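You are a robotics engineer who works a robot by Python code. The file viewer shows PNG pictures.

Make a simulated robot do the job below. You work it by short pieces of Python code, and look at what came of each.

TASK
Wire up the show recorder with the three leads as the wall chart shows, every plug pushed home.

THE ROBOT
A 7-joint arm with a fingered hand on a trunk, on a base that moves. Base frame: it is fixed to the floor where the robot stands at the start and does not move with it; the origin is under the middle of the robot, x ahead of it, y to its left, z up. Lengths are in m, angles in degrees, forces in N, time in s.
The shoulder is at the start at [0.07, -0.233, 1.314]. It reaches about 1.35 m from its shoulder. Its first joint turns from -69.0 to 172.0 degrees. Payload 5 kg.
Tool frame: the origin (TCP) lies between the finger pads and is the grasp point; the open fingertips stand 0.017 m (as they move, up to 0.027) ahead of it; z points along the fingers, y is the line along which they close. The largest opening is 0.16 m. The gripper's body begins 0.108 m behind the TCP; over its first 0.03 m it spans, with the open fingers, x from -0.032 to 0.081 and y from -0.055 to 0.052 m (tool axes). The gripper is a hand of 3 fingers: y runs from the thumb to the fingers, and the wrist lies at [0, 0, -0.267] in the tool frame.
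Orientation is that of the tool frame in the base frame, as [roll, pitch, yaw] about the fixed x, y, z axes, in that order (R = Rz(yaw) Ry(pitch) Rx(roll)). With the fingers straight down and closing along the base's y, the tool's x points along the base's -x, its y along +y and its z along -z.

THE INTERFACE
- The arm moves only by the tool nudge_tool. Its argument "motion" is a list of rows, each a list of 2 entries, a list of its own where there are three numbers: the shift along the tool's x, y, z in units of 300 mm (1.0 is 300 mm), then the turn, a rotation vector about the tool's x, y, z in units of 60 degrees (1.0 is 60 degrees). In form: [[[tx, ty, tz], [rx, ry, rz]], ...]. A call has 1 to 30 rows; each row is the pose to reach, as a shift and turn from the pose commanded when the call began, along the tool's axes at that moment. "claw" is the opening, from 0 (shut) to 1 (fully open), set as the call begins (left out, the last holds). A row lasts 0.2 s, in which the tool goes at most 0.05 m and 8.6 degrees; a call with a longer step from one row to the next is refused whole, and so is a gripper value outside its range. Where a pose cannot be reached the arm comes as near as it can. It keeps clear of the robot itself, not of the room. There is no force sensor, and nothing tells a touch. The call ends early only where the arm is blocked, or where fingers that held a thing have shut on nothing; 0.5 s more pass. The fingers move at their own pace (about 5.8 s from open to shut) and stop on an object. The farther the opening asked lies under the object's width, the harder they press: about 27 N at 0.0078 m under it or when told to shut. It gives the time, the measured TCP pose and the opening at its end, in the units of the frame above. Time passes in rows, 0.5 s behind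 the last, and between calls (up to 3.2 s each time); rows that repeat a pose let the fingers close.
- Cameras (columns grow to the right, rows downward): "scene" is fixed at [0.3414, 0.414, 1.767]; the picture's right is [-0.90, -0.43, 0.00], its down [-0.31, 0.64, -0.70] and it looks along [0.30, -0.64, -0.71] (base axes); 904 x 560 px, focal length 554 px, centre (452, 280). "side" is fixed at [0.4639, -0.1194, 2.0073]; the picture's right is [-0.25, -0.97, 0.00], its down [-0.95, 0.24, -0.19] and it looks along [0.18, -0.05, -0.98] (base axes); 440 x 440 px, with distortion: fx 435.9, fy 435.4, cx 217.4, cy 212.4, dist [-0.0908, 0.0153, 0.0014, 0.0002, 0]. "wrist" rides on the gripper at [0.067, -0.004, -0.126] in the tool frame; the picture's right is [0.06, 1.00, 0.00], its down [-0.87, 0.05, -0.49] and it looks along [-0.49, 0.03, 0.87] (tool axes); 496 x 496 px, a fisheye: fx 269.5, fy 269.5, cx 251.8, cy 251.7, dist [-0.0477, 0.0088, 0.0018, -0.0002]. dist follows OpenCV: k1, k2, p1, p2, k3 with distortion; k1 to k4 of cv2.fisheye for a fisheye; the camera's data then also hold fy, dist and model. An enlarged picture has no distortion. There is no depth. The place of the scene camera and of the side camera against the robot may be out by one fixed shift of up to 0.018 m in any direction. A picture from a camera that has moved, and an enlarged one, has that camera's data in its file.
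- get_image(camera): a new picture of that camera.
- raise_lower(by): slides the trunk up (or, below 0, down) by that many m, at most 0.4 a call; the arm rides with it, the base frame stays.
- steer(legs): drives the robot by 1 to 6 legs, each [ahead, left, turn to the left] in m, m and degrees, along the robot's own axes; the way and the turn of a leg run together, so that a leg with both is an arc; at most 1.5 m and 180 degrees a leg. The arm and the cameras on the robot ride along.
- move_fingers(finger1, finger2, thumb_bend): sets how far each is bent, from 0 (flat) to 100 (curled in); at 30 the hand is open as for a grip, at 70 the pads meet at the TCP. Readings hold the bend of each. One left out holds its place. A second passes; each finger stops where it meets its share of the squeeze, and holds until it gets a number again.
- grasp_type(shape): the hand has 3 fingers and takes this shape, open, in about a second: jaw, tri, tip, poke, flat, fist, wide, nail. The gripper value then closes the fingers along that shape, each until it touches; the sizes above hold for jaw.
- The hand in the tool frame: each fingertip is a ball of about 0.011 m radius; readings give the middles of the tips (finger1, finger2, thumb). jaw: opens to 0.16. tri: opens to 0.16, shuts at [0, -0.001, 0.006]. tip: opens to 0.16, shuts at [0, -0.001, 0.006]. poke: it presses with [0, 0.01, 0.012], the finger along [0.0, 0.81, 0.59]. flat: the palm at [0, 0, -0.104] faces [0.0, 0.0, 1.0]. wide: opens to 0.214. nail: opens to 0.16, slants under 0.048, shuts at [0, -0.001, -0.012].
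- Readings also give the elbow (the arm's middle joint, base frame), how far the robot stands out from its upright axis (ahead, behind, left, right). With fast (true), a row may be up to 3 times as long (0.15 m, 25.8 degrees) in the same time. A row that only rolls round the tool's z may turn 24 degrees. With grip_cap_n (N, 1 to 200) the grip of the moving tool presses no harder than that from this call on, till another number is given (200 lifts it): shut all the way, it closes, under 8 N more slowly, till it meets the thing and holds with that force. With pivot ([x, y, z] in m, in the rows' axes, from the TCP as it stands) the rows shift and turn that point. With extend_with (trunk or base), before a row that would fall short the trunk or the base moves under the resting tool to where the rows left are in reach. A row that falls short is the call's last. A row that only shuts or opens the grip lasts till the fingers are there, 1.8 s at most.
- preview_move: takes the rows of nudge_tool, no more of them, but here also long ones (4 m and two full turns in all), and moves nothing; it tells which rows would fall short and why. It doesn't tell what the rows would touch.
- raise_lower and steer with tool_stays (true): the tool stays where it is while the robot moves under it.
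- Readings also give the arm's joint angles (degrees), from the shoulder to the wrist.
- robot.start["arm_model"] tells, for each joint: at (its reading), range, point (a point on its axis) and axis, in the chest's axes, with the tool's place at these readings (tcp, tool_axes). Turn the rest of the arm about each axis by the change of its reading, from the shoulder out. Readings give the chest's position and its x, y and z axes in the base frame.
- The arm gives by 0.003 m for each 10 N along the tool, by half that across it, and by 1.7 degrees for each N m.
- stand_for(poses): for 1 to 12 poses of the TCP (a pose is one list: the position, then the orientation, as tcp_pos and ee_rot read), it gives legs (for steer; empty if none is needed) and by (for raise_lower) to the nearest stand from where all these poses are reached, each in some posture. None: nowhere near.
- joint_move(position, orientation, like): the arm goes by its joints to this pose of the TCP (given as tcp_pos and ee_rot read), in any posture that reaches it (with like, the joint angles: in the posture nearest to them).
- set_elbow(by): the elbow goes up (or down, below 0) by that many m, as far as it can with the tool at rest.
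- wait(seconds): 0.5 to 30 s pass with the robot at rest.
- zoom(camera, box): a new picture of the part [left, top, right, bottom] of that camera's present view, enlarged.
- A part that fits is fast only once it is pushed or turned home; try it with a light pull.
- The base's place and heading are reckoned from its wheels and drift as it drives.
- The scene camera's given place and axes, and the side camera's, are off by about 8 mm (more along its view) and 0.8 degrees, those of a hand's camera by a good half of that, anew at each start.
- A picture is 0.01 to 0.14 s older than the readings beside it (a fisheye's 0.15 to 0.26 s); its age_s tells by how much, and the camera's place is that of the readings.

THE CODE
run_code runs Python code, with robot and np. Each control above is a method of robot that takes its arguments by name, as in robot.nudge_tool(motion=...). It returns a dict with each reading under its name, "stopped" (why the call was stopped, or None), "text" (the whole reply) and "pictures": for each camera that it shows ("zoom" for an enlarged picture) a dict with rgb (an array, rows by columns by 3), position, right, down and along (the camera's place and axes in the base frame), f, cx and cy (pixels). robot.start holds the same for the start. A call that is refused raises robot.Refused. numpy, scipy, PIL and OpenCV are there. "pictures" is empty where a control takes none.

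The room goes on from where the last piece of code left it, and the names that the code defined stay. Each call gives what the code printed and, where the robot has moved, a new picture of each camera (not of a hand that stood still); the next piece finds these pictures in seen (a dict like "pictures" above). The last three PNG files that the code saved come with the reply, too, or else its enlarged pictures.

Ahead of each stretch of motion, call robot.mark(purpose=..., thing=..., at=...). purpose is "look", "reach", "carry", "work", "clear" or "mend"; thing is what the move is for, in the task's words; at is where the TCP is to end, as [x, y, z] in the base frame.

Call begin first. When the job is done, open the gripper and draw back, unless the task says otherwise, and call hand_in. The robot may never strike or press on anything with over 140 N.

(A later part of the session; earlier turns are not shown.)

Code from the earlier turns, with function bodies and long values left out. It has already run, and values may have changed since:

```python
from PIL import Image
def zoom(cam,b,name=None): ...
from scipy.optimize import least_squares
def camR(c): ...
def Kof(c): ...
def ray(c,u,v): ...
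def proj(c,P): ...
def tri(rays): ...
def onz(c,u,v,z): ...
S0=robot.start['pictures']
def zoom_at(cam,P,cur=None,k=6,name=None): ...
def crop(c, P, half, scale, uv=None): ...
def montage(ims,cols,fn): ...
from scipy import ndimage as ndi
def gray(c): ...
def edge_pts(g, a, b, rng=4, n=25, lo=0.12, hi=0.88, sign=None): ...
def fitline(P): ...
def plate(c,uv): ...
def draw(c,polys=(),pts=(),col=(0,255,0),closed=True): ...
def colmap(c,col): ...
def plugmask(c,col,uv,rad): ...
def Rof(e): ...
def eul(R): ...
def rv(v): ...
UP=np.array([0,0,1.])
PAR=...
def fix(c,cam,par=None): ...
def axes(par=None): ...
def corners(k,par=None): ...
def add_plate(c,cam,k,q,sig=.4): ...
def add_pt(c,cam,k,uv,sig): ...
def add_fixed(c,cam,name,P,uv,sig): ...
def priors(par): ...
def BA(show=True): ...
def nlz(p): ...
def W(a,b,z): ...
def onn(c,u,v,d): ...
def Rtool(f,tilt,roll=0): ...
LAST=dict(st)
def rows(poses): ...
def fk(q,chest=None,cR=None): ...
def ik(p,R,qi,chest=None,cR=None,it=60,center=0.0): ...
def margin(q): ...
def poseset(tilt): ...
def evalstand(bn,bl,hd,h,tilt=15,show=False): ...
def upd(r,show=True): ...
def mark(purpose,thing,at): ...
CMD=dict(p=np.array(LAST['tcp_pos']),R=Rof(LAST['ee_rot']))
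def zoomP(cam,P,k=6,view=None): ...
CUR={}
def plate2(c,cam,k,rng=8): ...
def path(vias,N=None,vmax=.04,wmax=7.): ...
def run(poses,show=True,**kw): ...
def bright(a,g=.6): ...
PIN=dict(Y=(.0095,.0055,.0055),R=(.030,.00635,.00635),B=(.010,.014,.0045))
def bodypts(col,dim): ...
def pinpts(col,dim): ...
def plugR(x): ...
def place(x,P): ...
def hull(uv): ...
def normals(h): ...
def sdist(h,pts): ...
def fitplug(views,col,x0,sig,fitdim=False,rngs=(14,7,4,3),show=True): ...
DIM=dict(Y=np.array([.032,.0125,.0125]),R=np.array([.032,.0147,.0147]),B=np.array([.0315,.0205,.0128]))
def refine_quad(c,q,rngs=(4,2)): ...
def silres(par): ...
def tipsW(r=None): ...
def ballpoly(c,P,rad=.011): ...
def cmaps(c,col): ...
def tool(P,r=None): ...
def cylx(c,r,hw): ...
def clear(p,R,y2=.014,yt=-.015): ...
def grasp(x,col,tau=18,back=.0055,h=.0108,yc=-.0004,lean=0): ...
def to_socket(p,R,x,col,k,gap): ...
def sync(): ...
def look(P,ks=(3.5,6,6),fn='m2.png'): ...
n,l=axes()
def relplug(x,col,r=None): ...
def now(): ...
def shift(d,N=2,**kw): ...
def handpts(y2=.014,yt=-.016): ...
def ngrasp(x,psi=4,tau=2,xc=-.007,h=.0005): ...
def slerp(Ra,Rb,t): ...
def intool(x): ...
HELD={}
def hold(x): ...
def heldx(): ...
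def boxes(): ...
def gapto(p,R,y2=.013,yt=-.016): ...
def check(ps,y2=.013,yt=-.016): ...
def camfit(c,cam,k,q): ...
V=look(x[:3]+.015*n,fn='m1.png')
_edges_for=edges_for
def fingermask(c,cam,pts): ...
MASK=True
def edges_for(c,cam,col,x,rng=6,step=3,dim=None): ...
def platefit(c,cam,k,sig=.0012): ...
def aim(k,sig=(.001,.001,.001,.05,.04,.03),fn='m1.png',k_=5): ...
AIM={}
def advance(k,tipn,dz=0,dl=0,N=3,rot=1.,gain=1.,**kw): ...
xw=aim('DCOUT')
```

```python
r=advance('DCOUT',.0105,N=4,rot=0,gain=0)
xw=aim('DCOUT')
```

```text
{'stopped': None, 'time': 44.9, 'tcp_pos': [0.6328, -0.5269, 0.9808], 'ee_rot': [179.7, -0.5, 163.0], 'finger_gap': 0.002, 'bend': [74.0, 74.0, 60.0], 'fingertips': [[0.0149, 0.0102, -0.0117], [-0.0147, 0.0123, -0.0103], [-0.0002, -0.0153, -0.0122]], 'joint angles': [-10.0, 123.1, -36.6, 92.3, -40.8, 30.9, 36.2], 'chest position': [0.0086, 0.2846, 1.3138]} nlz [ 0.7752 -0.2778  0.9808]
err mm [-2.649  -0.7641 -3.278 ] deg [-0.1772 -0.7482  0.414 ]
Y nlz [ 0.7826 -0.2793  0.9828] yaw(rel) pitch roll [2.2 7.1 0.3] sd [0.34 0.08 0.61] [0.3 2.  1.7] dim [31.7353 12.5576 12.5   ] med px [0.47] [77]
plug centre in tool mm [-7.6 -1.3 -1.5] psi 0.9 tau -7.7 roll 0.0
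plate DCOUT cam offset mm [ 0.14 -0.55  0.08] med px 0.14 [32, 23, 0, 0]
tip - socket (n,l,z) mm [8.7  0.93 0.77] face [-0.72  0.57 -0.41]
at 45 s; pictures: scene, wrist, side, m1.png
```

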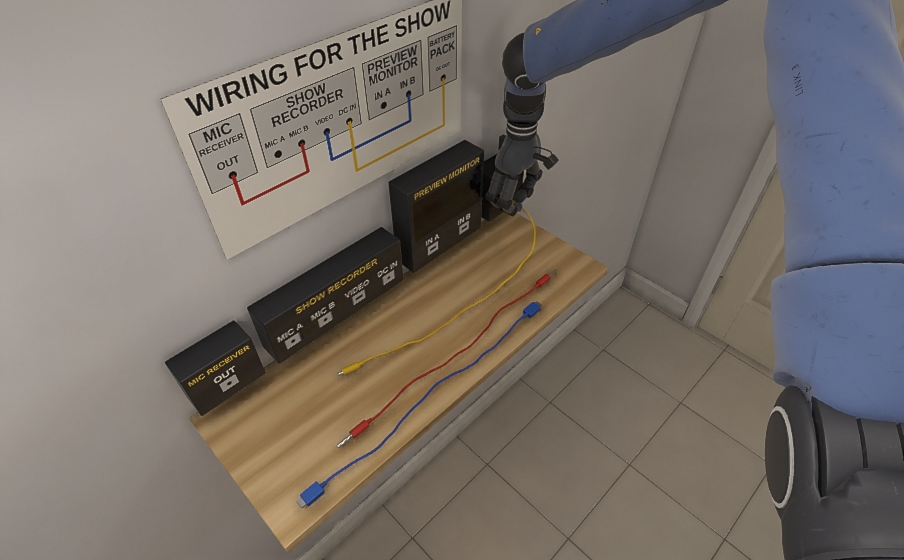

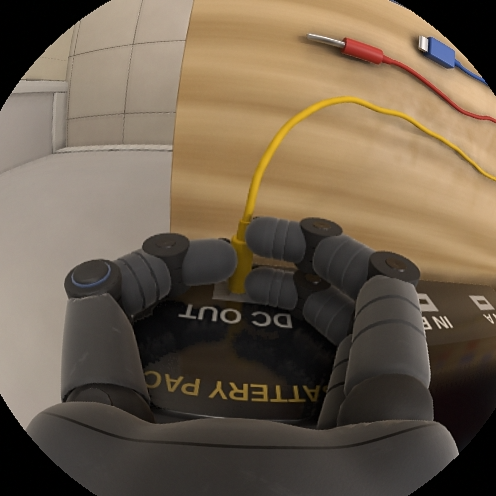

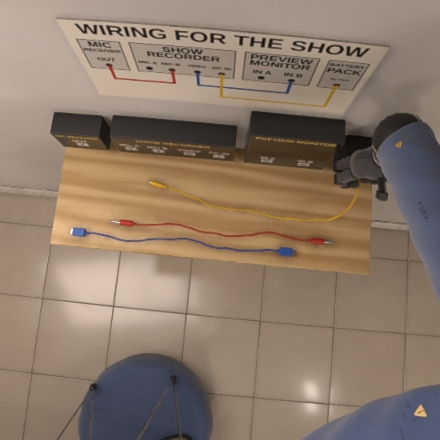

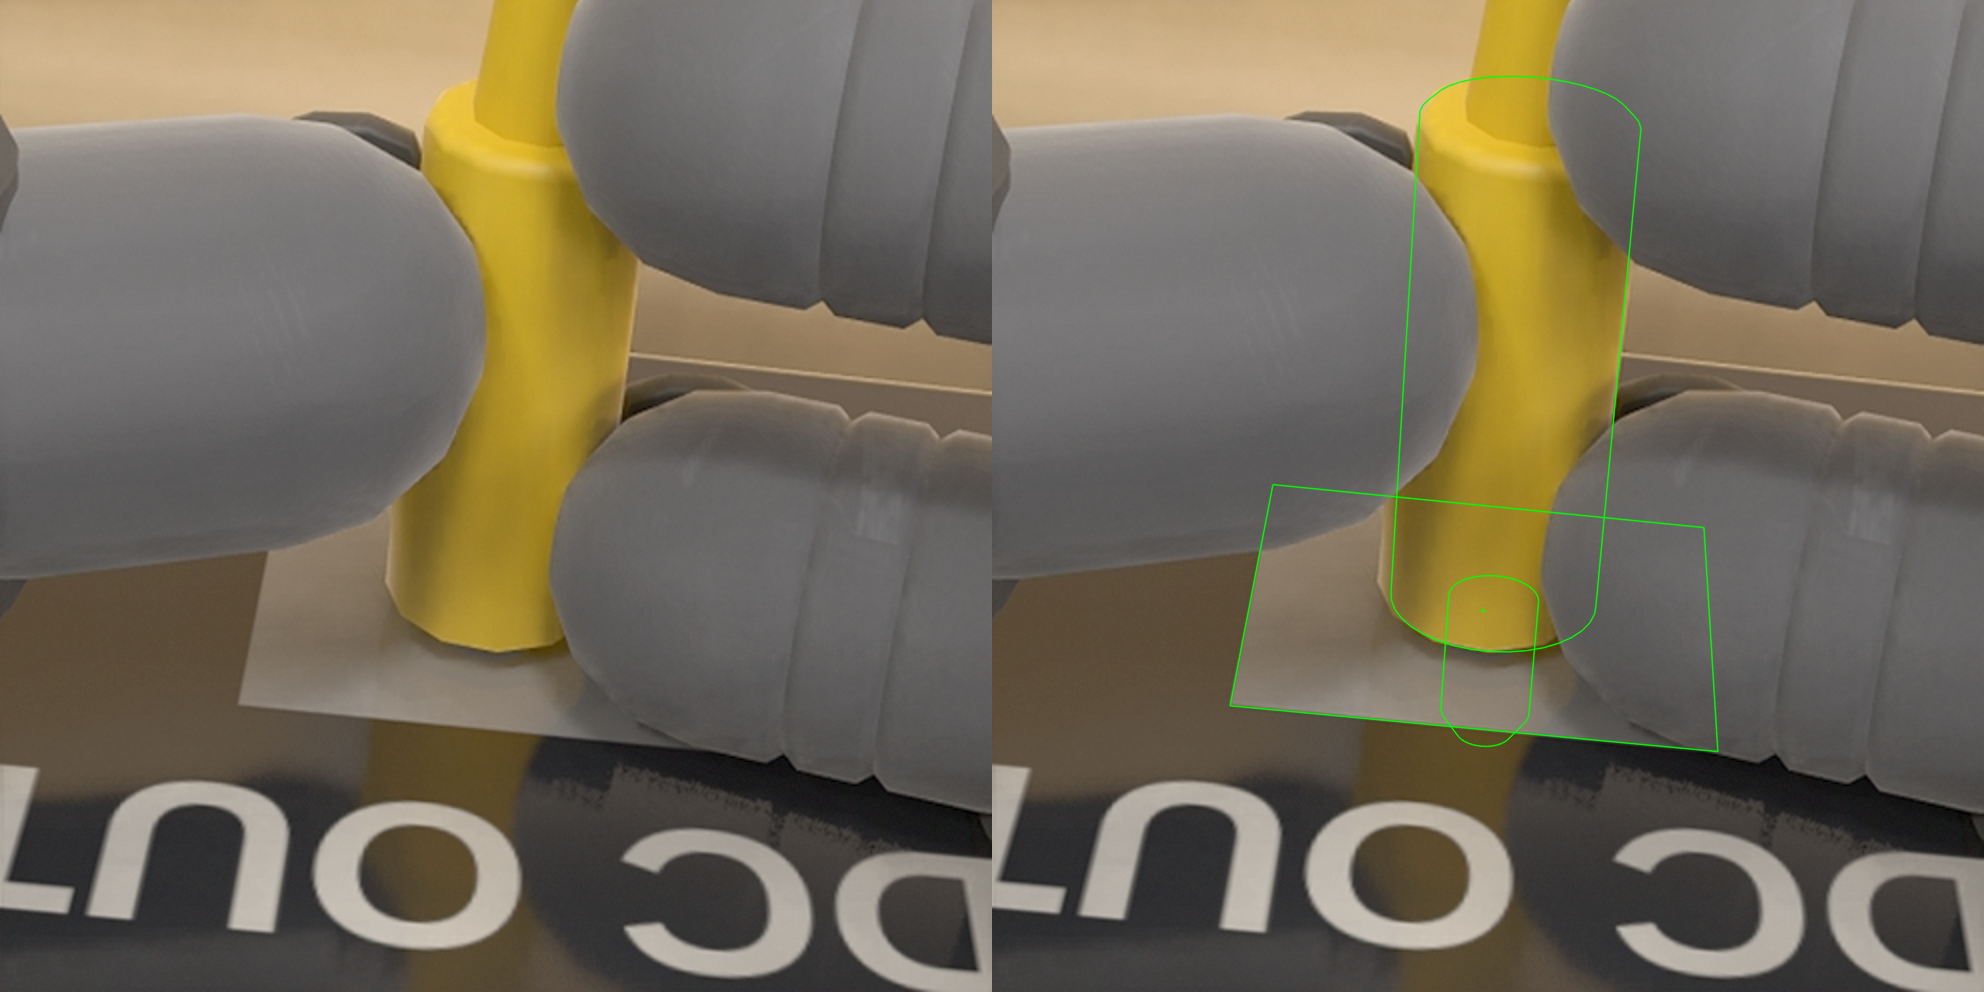

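```python
HELD['R']=rv(np.radians([0,-1.5,2.3]))@np.diag([-1,1,-1.]); HELD['c']=np.array([-.0071,-.0015,-.003]); intool(heldx())
def press(dn,dyaw=0,dtau=0,dz=0,N=3,**kw):
    n,l=axes(); piv=HELD['c']; t0=CMD['p']+CMD['R']@piv; ps=[]
    for i in range(1,N+1):
        a=i/N; R=rv(np.radians(a*(dyaw*UP-dtau*l)))@CMD['R']; ps.append((t0+a*(dn*n+dz*UP)-R@piv,R))
    return run(ps,**kw)
r=press(.0015,2.5,2.5)
xw=aim('DCOUT',sig=(.0005,.0005,.0002,.03,.005,.01))
```

```text
plug centre in tool mm [-7.1 -1.5 -3. ] psi 2.3 tau -1.5 roll 0.0
{'stopped': None, 'time': 45.7, 'tcp_pos': [0.6341, -0.5278, 0.9797], 'ee_rot': [179.7, 1.2, 165.0], 'finger_gap': 0.0017, 'bend': [74.0, 74.0, 60.0], 'fingertips': [[0.0149, 0.0102, -0.0117], [-0.015, 0.0103, -0.0115], [-0.0002, -0.0153, -0.0122]], 'joint angles': [-8.3, 123.1, -38.1, 93.4, -39.3, 29.4, 34.7], 'chest position': [0.0089, 0.2841, 1.3138]} nlz [ 0.7767 -0.2782  0.9797]
err mm [-2.705  -0.8499 -4.0644] deg [ 0.2216 -0.0314 -0.0808]
Y nlz [ 0.784  -0.2797  0.9824] yaw(rel) pitch roll [ 3.9 10.3  0.4] sd [0.34 0.08 0.55] [0.3 2.  0.6] dim [31.7353 12.5576 12.5   ] med px [0.46] [74]
plug centre in tool mm [-7.7 -1.3 -1.3] psi 1.3 tau -9.2 roll 0.0
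plate DCOUT cam offset mm [ 0.21 -0.39  0.17] med px 0.08 [20, 18, 0, 0]
tip - socket (n,l,z) mm [9.87 1.43 1.81] face [0.54 0.79 0.11]
at 46 s; pictures: scene, wrist, side, m1.png
```

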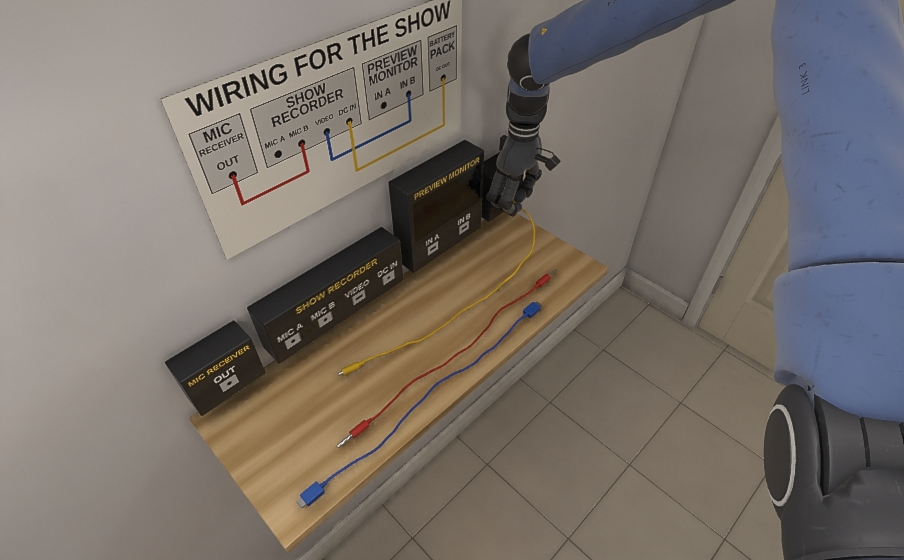

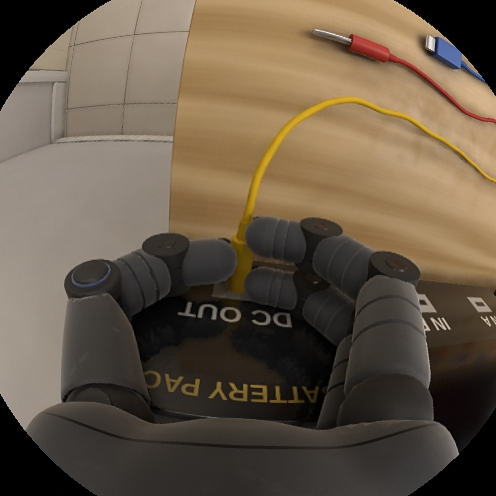

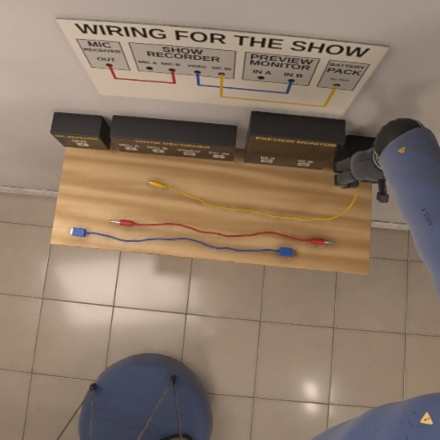

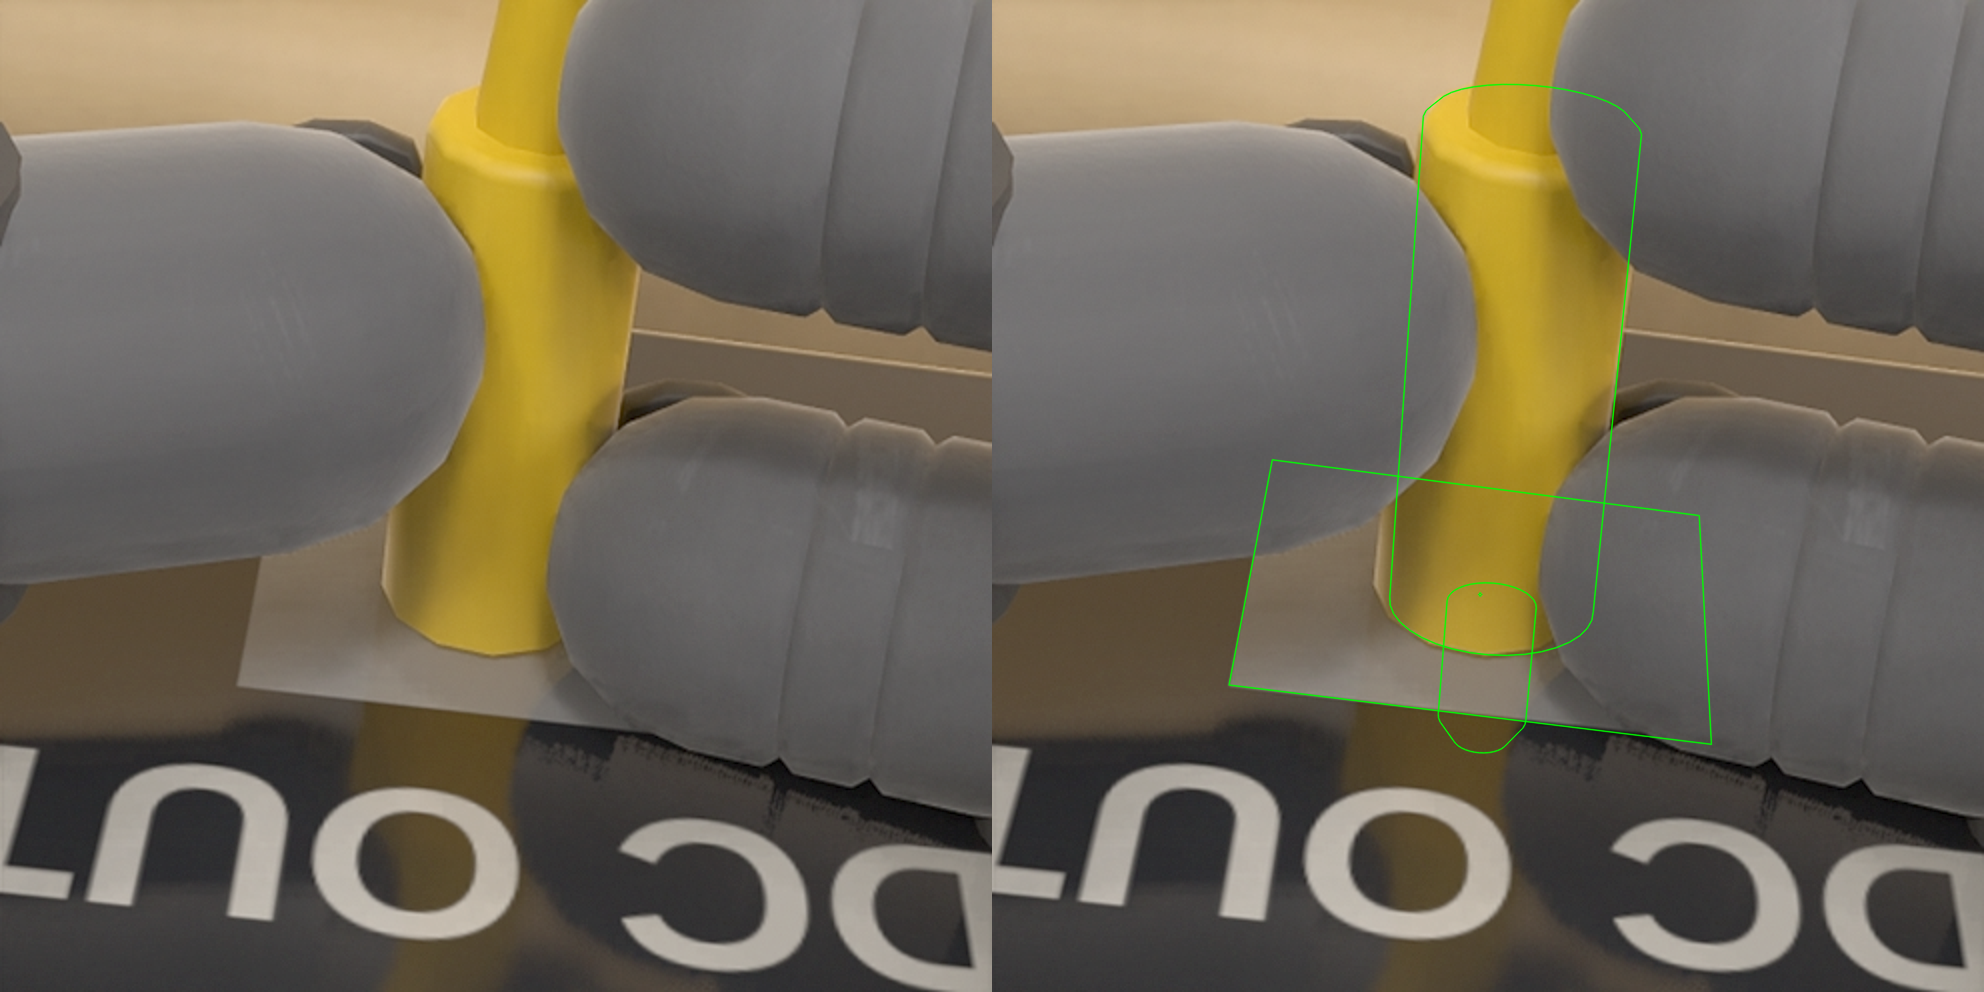

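```python
def seat(k,col,fn='m1.png',quiet=False):
    """gap between the plug's face and the plate, from the top of its front rim"""
    now(); n,l=axes(); c=zoomP('wrist',PAR[k]-.004*n,k=6); d=platefit(c,'wrist',k); fc=fix(c,'wrist'); fc['position']=fc['position']+d
    s=np.arange(-.012,.006,.00005); out=[]; m=cmaps(c,col)
    for dl in(-.0015,0,.0015):
        h=DIM[col][2]/2-.0004 if col=='B' else np.sqrt((DIM[col][1]/2)**2-dl**2)
        q=proj(fc,PAR[k]+dl*l+h*UP+s[:,None]*n); v=ndi.map_coordinates(m,[q[:,1]-.5,q[:,0]-.5],order=1)
        j=np.where((v[:-1]>0)&(v[1:]<=0))[0]; out.append(s[j[0]]*1000 if len(j) else np.nan)
    print('face - plate mm',np.round(out,2),'tcp',nlz(np.array(LAST['tcp_pos'])+d),'cmd',nlz(CMD['p'])); SEAT.append(bright(c['rgb'],.7)); montage(SEAT[-4:],4,fn); return np.nanmedian(out)
SEAT=[]
HELD['R']=rv(np.radians([0,-1.5,2.3]))@np.diag([-1,1,-1.]); HELD['c']=np.array([-.0071,-.0015,-.003])
seat('DCOUT','Y')
r=press(.002,0,0,dz=.0005,N=2); seat('DCOUT','Y')
```

```text
plate DCOUT cam offset mm [ 0.26 -0.36  0.22] med px 0.09 [22, 17, 0, 0]
face - plate mm [-0.5  -0.5  -0.55] tcp [ 0.7764 -0.2795  0.9812] cmd [ 0.7794 -0.2773  0.9838]
{'stopped': None, 'time': 46.3, 'tcp_pos': [0.6341, -0.5279, 0.98], 'ee_rot': [179.8, 0.9, 165.0], 'finger_gap': 0.0017, 'bend': [74.0, 74.0, 60.0], 'fingertips': [[0.0149, 0.0102, -0.0117], [-0.015, 0.0103, -0.0115], [-0.0002, -0.0153, -0.0122]], 'joint angles': [-8.7, 123.1, -37.8, 93.1, -39.5, 29.8, 34.6], 'chest position': [0.0088, 0.2843, 1.3138]} nlz [ 0.7767 -0.2783  0.98  ]
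err mm [-4.6707 -0.9438 -4.2644] deg [ 0.2024  0.2842 -0.0832]
plate DCOUT cam offset mm [ 0.29 -0.97  0.07] med px 0.06 [20, 16, 0, 0]
face - plate mm [-0.35 -0.35 -0.45] tcp [ 0.7768 -0.2793  0.9813] cmd [ 0.7814 -0.2773  0.9843]
at 46 s; pictures: scene, wrist, side, m1.png
```

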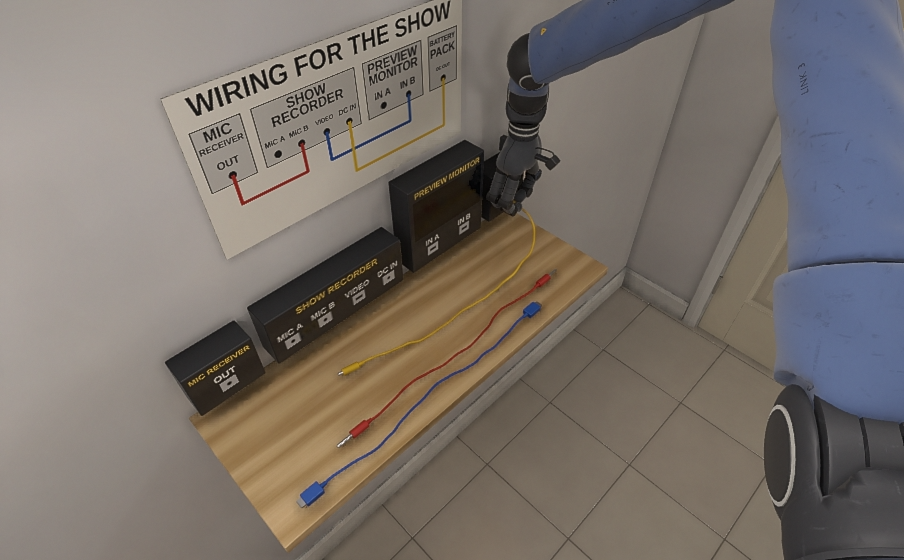

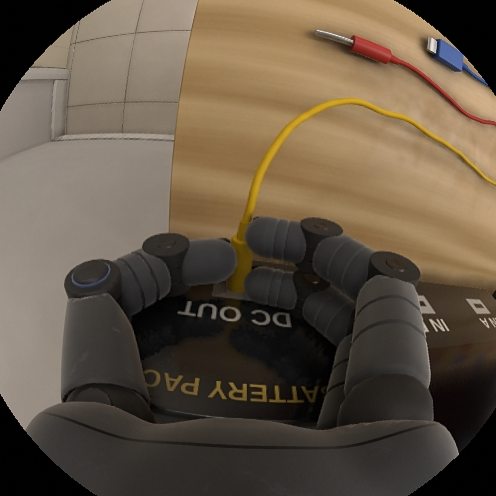

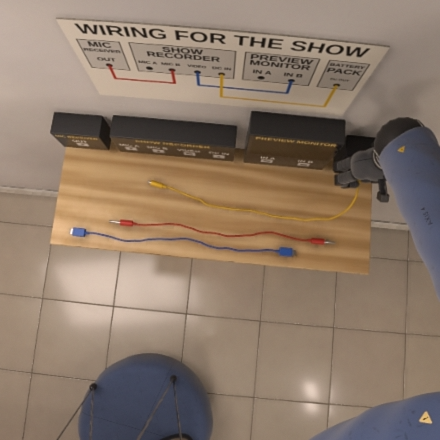

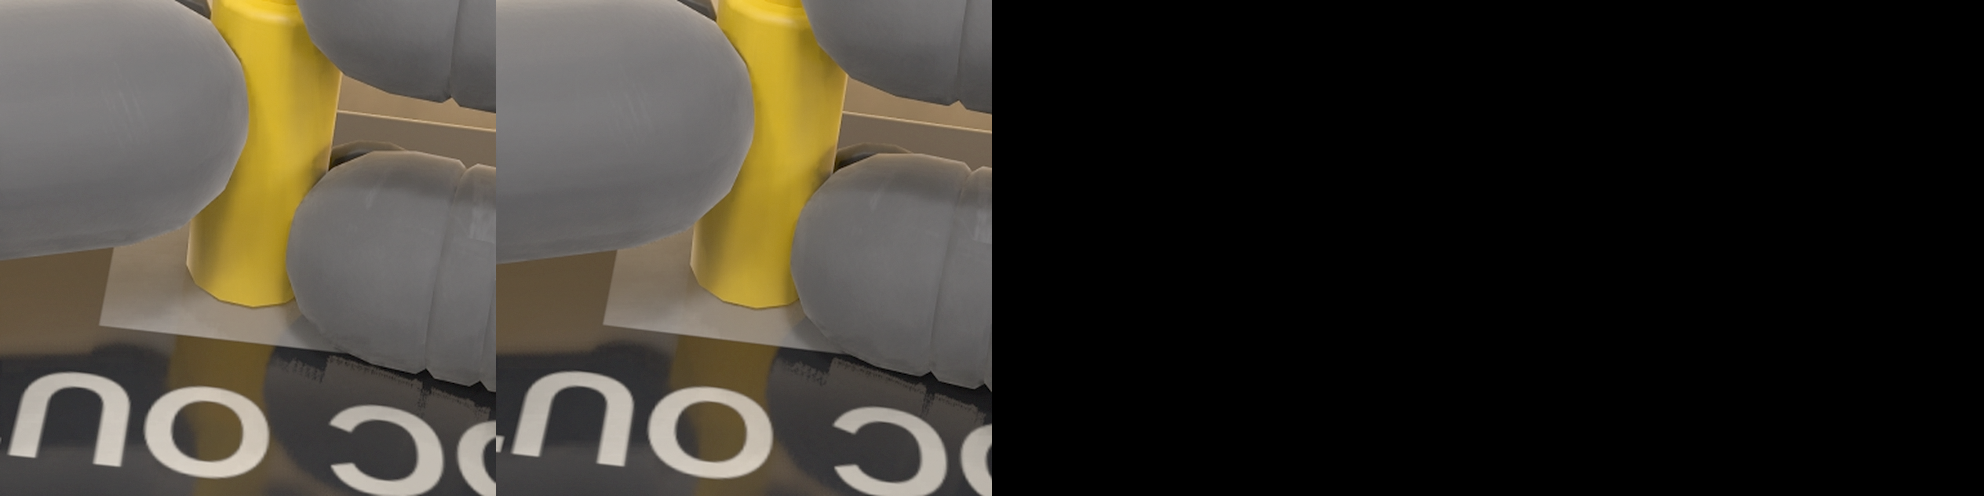

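```python
r=press(-.0100,-1.5,-1,dz=0,N=4); seat('DCOUT','Y')
```

```text
{'stopped': None, 'time': 47.4, 'tcp_pos': [0.6348, -0.5277, 0.9798], 'ee_rot': [179.8, 0.7, 163.9], 'finger_gap': 0.0014, 'bend': [74.0, 74.0, 60.0], 'fingertips': [[0.0149, 0.0102, -0.0117], [-0.015, 0.0103, -0.0115], [0.0001, -0.0159, -0.0129]], 'joint angles': [-8.1, 123.3, -38.0, 93.6, -40.0, 29.5, 35.8], 'chest position': [0.0116, 0.2819, 1.313]} nlz [ 0.7773 -0.2778  0.9798]
err mm [ 5.9469 -0.7031 -4.5893] deg [-0.088  -0.4641  0.3159]
plate DCOUT cam offset mm [0.94 0.29 0.35] med px 0.05 [20, 16, 0, 0]
face - plate mm [-0.35 -0.3  -0.3 ] tcp [ 0.7764 -0.2786  0.982 ] cmd [ 0.7714 -0.2771  0.9844]
at 47 s; pictures: scene, wrist, side, m1.png
```

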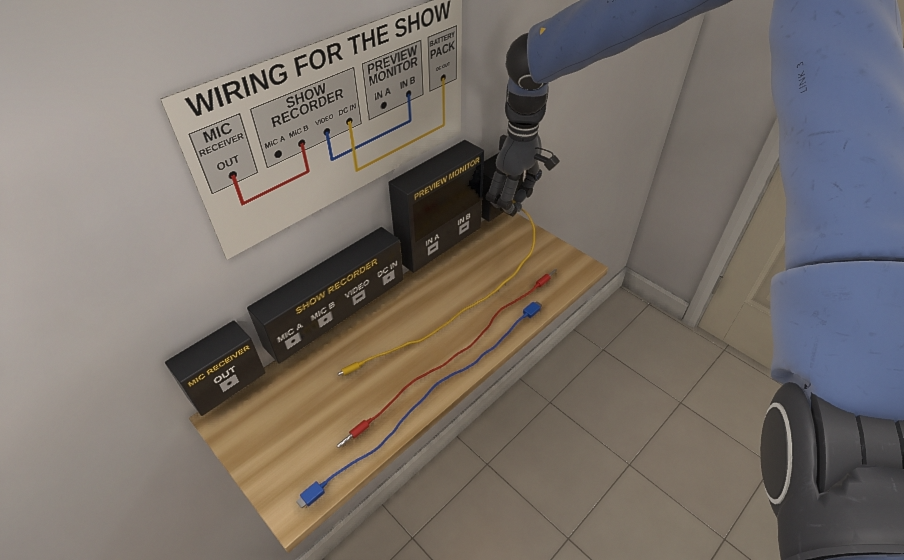

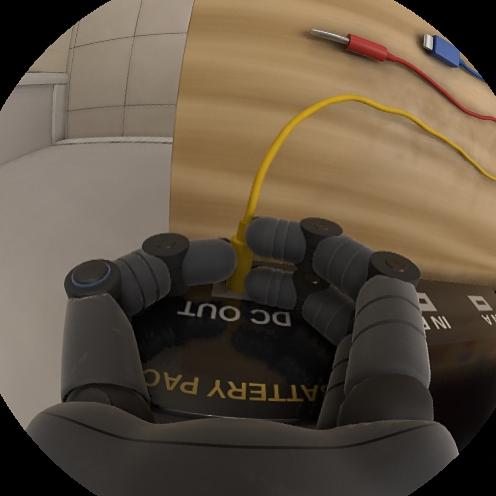

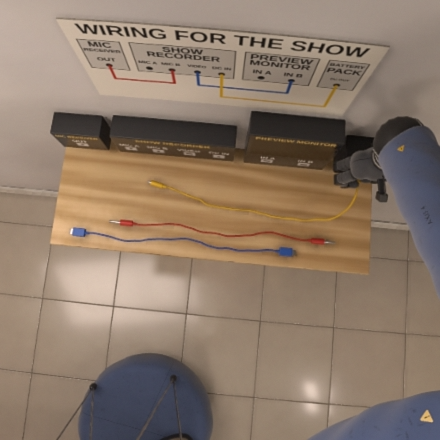

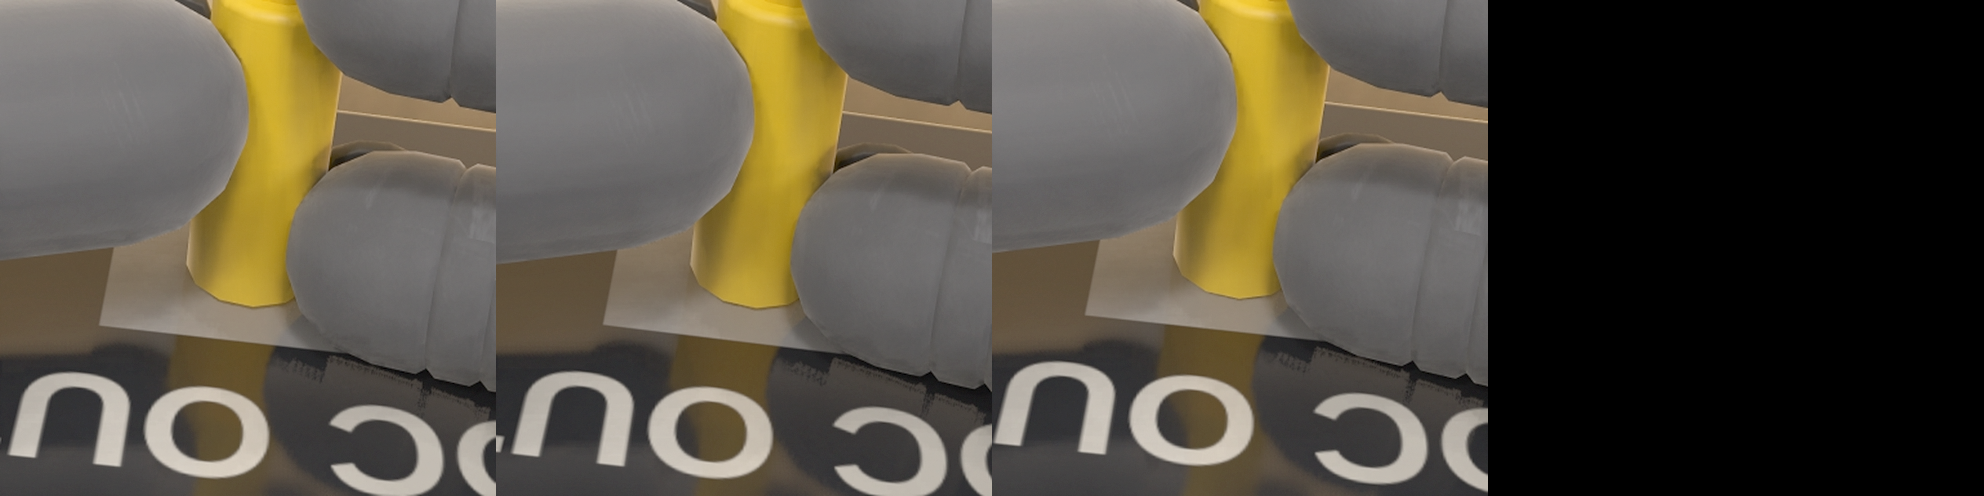

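```python
def findplug(col,guess,yaw,cams=('scene','side'),fn='m2.png'):
    global MASK
    MASK=False; CUR.clear(); z=PAR['zt'][0]+DIM[col][2]/2; P=np.r_[guess[:2],z]; V=[(zoomP(c,P),c) for c in cams]
    c,cam=V[-1]; fc=fix(c,cam); dep=(P-c['position'])@c['along']; uv,h=plugmask(c,col,proj(fc,P),int(c['f']/dep*.0048)); P=onz(fc,*uv,z)
    x,dim,im,E=fitplug(V,col,np.r_[P,PAR['yaw'][0]+np.radians(yaw),0,0],[.01,.01,.002,.3,.1,.05],rngs=(18,12,7,4,3)); MASK=True
    montage(im+[v[0]['rgb'] for v in V],2,fn); return x
XP=findplug('Y',onz(fix(S0['scene'],'scene'),349,369,.907),80)
print(gapto(*ngrasp(XP),.022,-.024))
```

```text
Y nlz [0.7342 0.2157 0.9073] yaw(rel) pitch roll [77.9  0.1  0.6] sd [0.11 0.11 0.17] [0.8 1.2 2.6] dim [31.7353 12.5576 12.5   ] med px [0.06, 0.29] [84, 61]
(-12.4, 'thm')
at 47 s; pictures: m2.png
```

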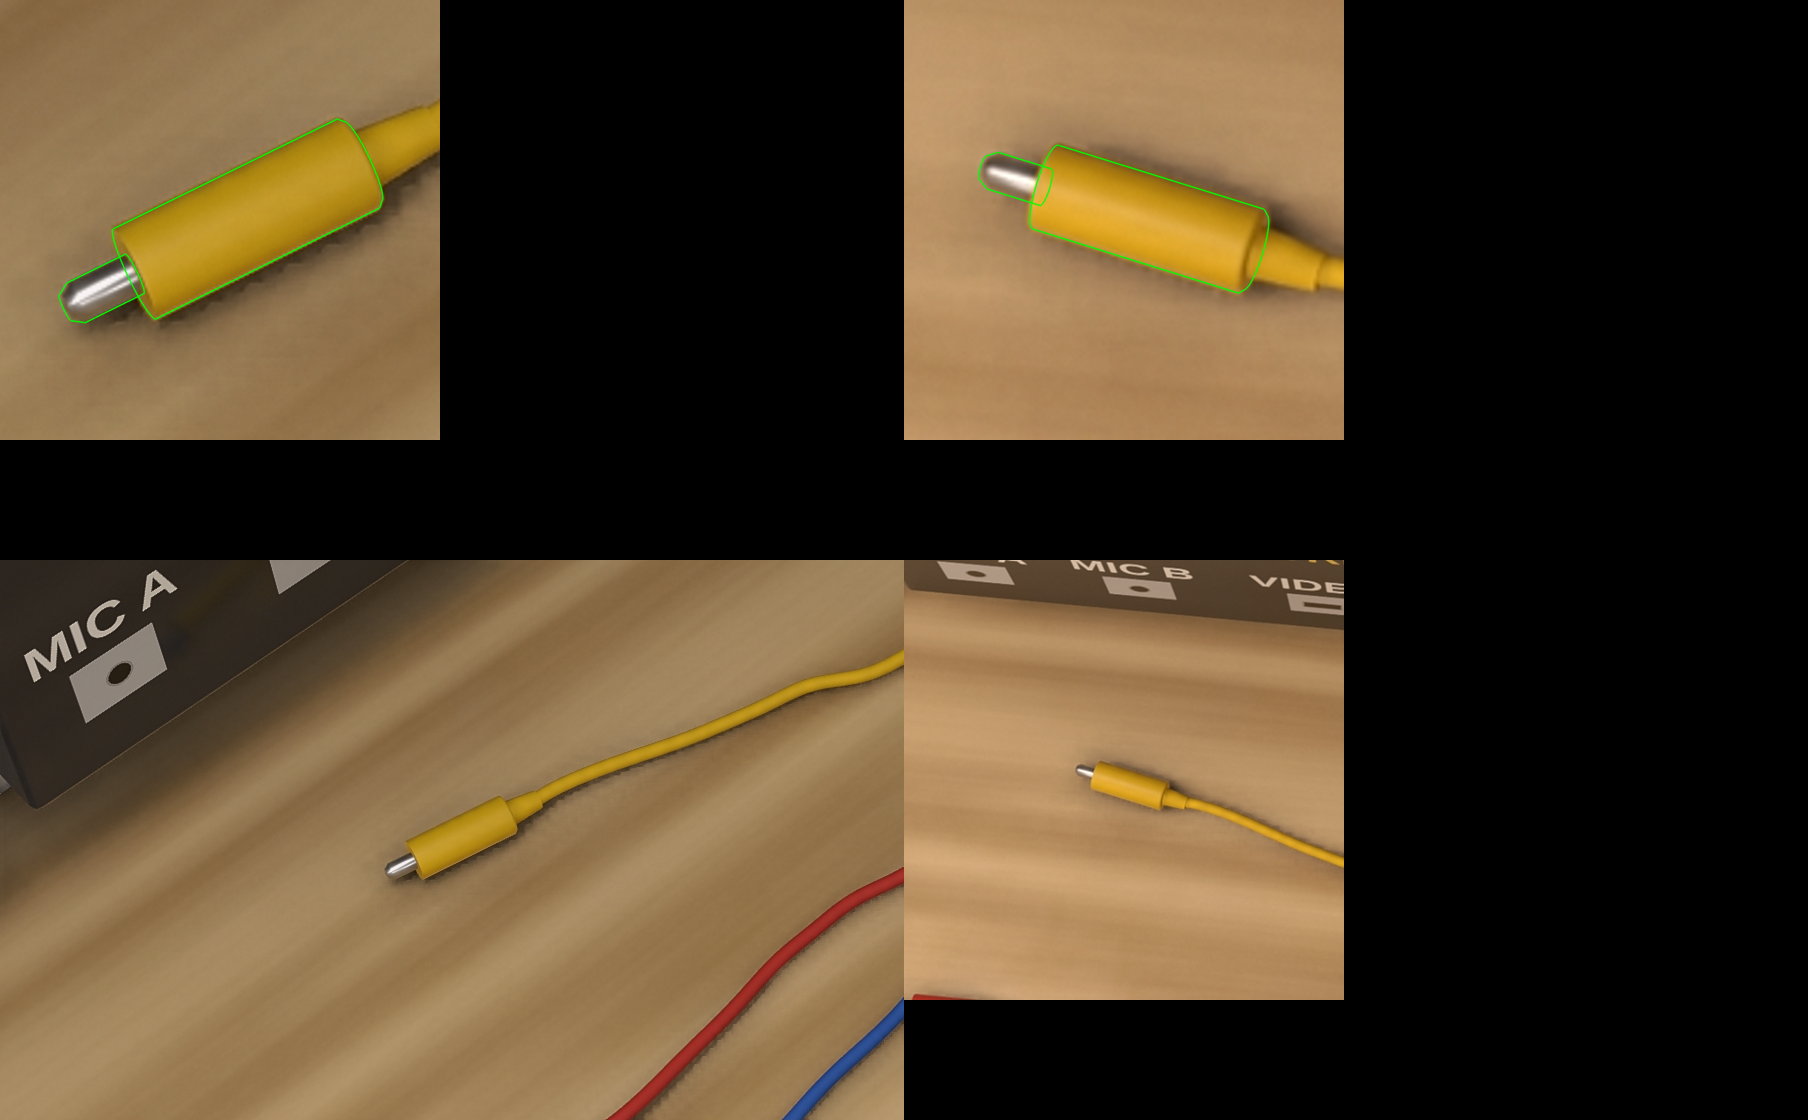

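```python
mark('clear','yellow lead plug in DC OUT',CMD['p']+W(-.03,0,.05))
t=CMD['p']+W(.001,0,-.0015); r=run([(t,CMD['R'])]*3,claw=.024/.16); HELD['col']=None
Rk=Rtool(n,18); f1=np.array([.015,.022,-.012]); pk=W(.758,.209,PAR['zt'][0]+.0145)-Rk@f1; print(gapto(pk,Rk,.022,-.024),clear(pk,Rk,.022,-.024))
a=nlz(CMD['p']); pa=pk+W(-.010,0,.022)
ps=path([(W(a[0]-.012,a[1],a[2]+.028),CMD['R']),(W(.72,a[1]+.08,1.035),slerp(CMD['R'],Rk,.3)),(W(.73,.13,.985),Rk),(pa,Rk)],vmax=.04); check(ps,.022,-.024)
mark('reach','yellow lead second plug',pk)
r=run(ps)
print(nlz(now()[0]),LAST['ee_rot'])
c=zoomP('scene',PAR['DCOUT']); Image.fromarray(bright(crop(fix(c,'scene'),PAR['DCOUT']-.015*n,110,4)['rgb'],.75)).save('m1.png')
```

```text
{'stopped': None, 'time': 48.8, 'tcp_pos': [0.6325, -0.5266, 0.9813], 'ee_rot': [-179.8, 0.3, 163.9], 'finger_gap': 0.0233, 'bend': [70.0, 70.0, 54.0], 'fingertips': [[0.0149, 0.022, -0.0126], [-0.0147, 0.0214, -0.0116], [0.0001, -0.0253, -0.0135]], 'joint angles': [-8.7, 123.4, -37.6, 93.5, -40.3, 29.6, 35.9], 'chest position': [0.0102, 0.2839, 1.3134]} nlz [ 0.7748 -0.2776  0.9813]
err mm [ 2.4091 -0.4591 -1.5893] deg [-0.36    0.0319  0.3139]
(9.5, 'f2m') {'f1tip': (31, np.float64(4.5)), 'f1d': (30, np.float64(8.6)), 'f1m': (38, np.float64(36.8)), 'f2tip': (3, np.float64(13.8)), 'f2d': (1, np.float64(17.8)), 'f2m': (9, np.float64(46.1)), 'thtip': (16, np.float64(8.4)), 'thd': (13, np.float64(11.0)), 'thm': (19, np.float64(41.2)), 'palm': (24, np.float64(97.1)), 'cam': (108, np.float64(90.5)), 'wrist': (51, np.float64(206.8))}
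25 rows; min gap (4.8, 'f2d', 0) every row is in reach
{'stopped': None, 'time': 54.3, 'tcp_pos': [0.7852, -0.0892, 0.929], 'ee_rot': [180.0, 17.8, 160.1], 'finger_gap': 0.0233, 'bend': [70.0, 70.0, 54.0], 'fingertips': [[0.0149, 0.022, -0.0126], [-0.0147, 0.0214, -0.0116], [0.0001, -0.0253, -0.0135]], 'joint angles': [-41.0, 133.1, 10.2, 118.5, -40.4, -7.1, 84.6], 'chest position': [0.0123, 0.2855, 1.3137]} nlz [0.7681 0.1856 0.929 ]
err mm [ 2.1632 -1.3638 -1.5561] deg [0.0684 0.188  0.1673]
[0.7686 0.1855 0.9309] [179.88186170259198, 17.753284938765102, 160.10312042189923]
at 54 s; pictures: scene, wrist, side, m1.png
```

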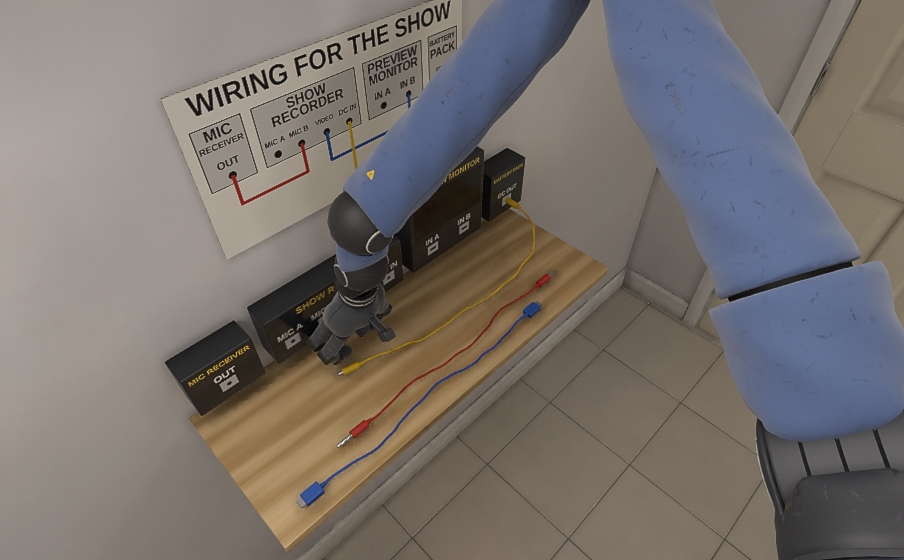

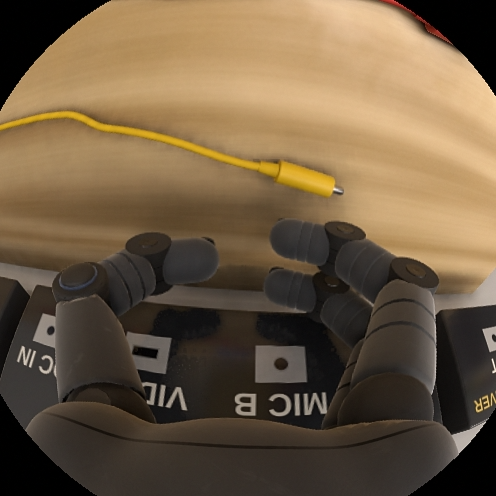

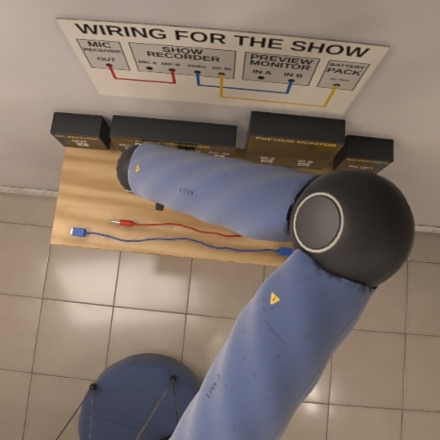

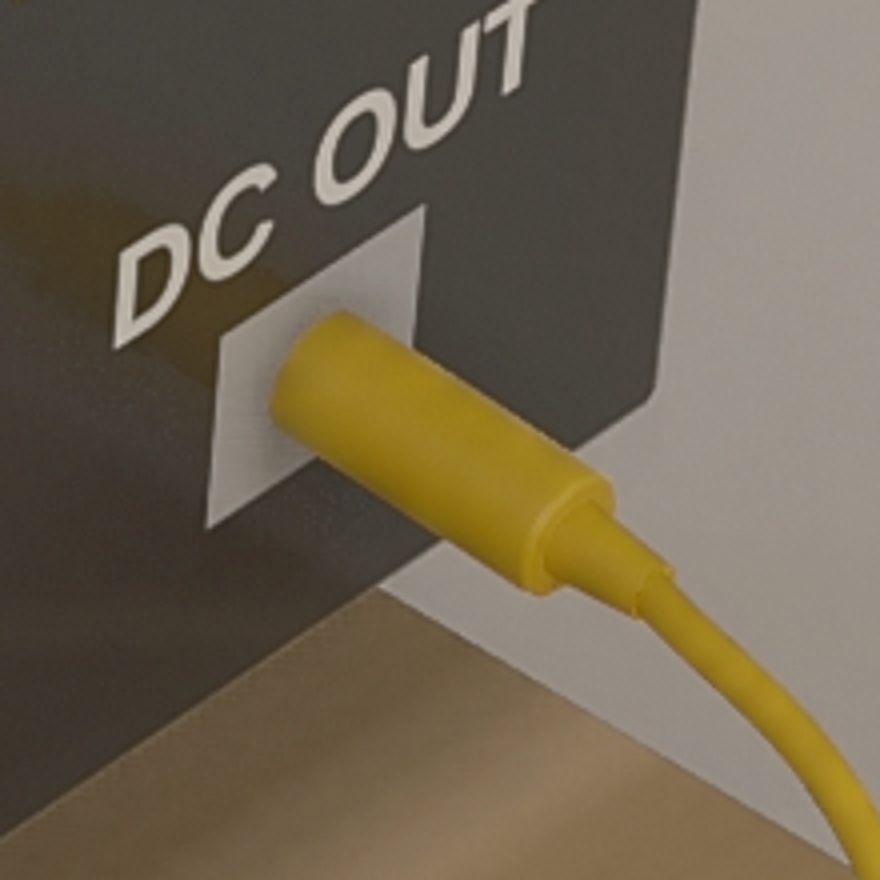

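```python
def seatfix(k,col,cams=('scene',)):
    global MASK
    MASK=False; CUR.clear(); n,l=axes(); x0=np.r_[PAR[k]-n*DIM[col][0]/2,PAR['yaw'][0],0,0]
    x,dim,im,E=fitplug([(zoomP(c,x0[:3]),c) for c in cams],col,x0,[.002,.0008,.0002,.03,.03,.03],rngs=(8,4,3),show=False); MASK=True
    print(k,'face - socket mm',np.round(nlz(place(x,np.array([DIM[col][0]/2,0,0]))-PAR[k])*1000,2),'yaw pitch roll',np.round(np.degrees(x[3:]-x0[3:]),1)); return im
im=seatfix('DCOUT','Y',('scene','side'))
c=zoomP('wrist',PAR['MICB'],k=4); d=platefit(c,'wrist','MICB',sig=.003)
c=zoomP('wrist',XP[:3],k=4); x,dim,im2,E=fitplug([(c,'wrist')],'Y',XP,[.003]*3+[.05,.01,.02]); print('cam offset by plug',nlz(XP[:3]-x[:3])*1000)
sync(); off=x[:3]-XP[:3]; p1=pk+off+W(-.002,0,-.0005); p2=p1+W(-.040,0,0)
ps=path([(p1,Rk)],vmax=.008)+[(p1+(p2-p1)*a,Rk) for a in(.15,.35,.55,.75,.92,1)]; check(ps,.022,-.024)
mark('work','yellow lead second plug',p2)
r=run(ps)
XP=findplug('Y',XP[:3]-.033*n,75,cams=('scene',))
```

```text
DCOUT face - socket mm [-0.91  0.71  0.23] yaw pitch roll [-2.6  0.9  0.4]
plate MICB cam offset mm [-0.12 -0.01  1.  ] med px 0.1 [40, 40, 40, 40]
Y nlz [0.7337 0.2156 0.9069] yaw(rel) pitch roll [77.9  0.2  0.6] sd [0.16 0.04 0.23] [0.3 0.5 1.1] dim [31.7353 12.5576 12.5   ] med px [0.06] [163]
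cam offset by plug [0.5415 0.0753 0.4063]
10 rows; min gap (10.0, 'f2d', 0) every row is in reach
{'stopped': None, 'time': 56.5, 'tcp_pos': [0.7537, -0.0739, 0.9059], 'ee_rot': [179.9, 18.4, 160.0], 'finger_gap': 0.0233, 'bend': [70.0, 70.0, 54.0], 'fingertips': [[0.0149, 0.022, -0.0126], [-0.0147, 0.0214, -0.0116], [0.0001, -0.0253, -0.0135]], 'joint angles': [-43.1, 132.9, 10.5, 122.4, -40.1, -12.3, 87.3], 'chest position': [0.0118, 0.2863, 1.3143]} nlz [0.7333 0.1892 0.9059]
err mm [-0.1327  2.2742 -1.7498] deg [-0.0478 -0.4083  0.0985]
Y nlz [0.701  0.216  0.9075] yaw(rel) pitch roll [ 73.7 -23.8   0.1] sd [0.94 1.05 2.03] [3.7 4.9 2.8] dim [31.7353 12.5576 12.5   ] med px [0.16] [84]
at 57 s; pictures: scene, wrist, side, m2.png
```

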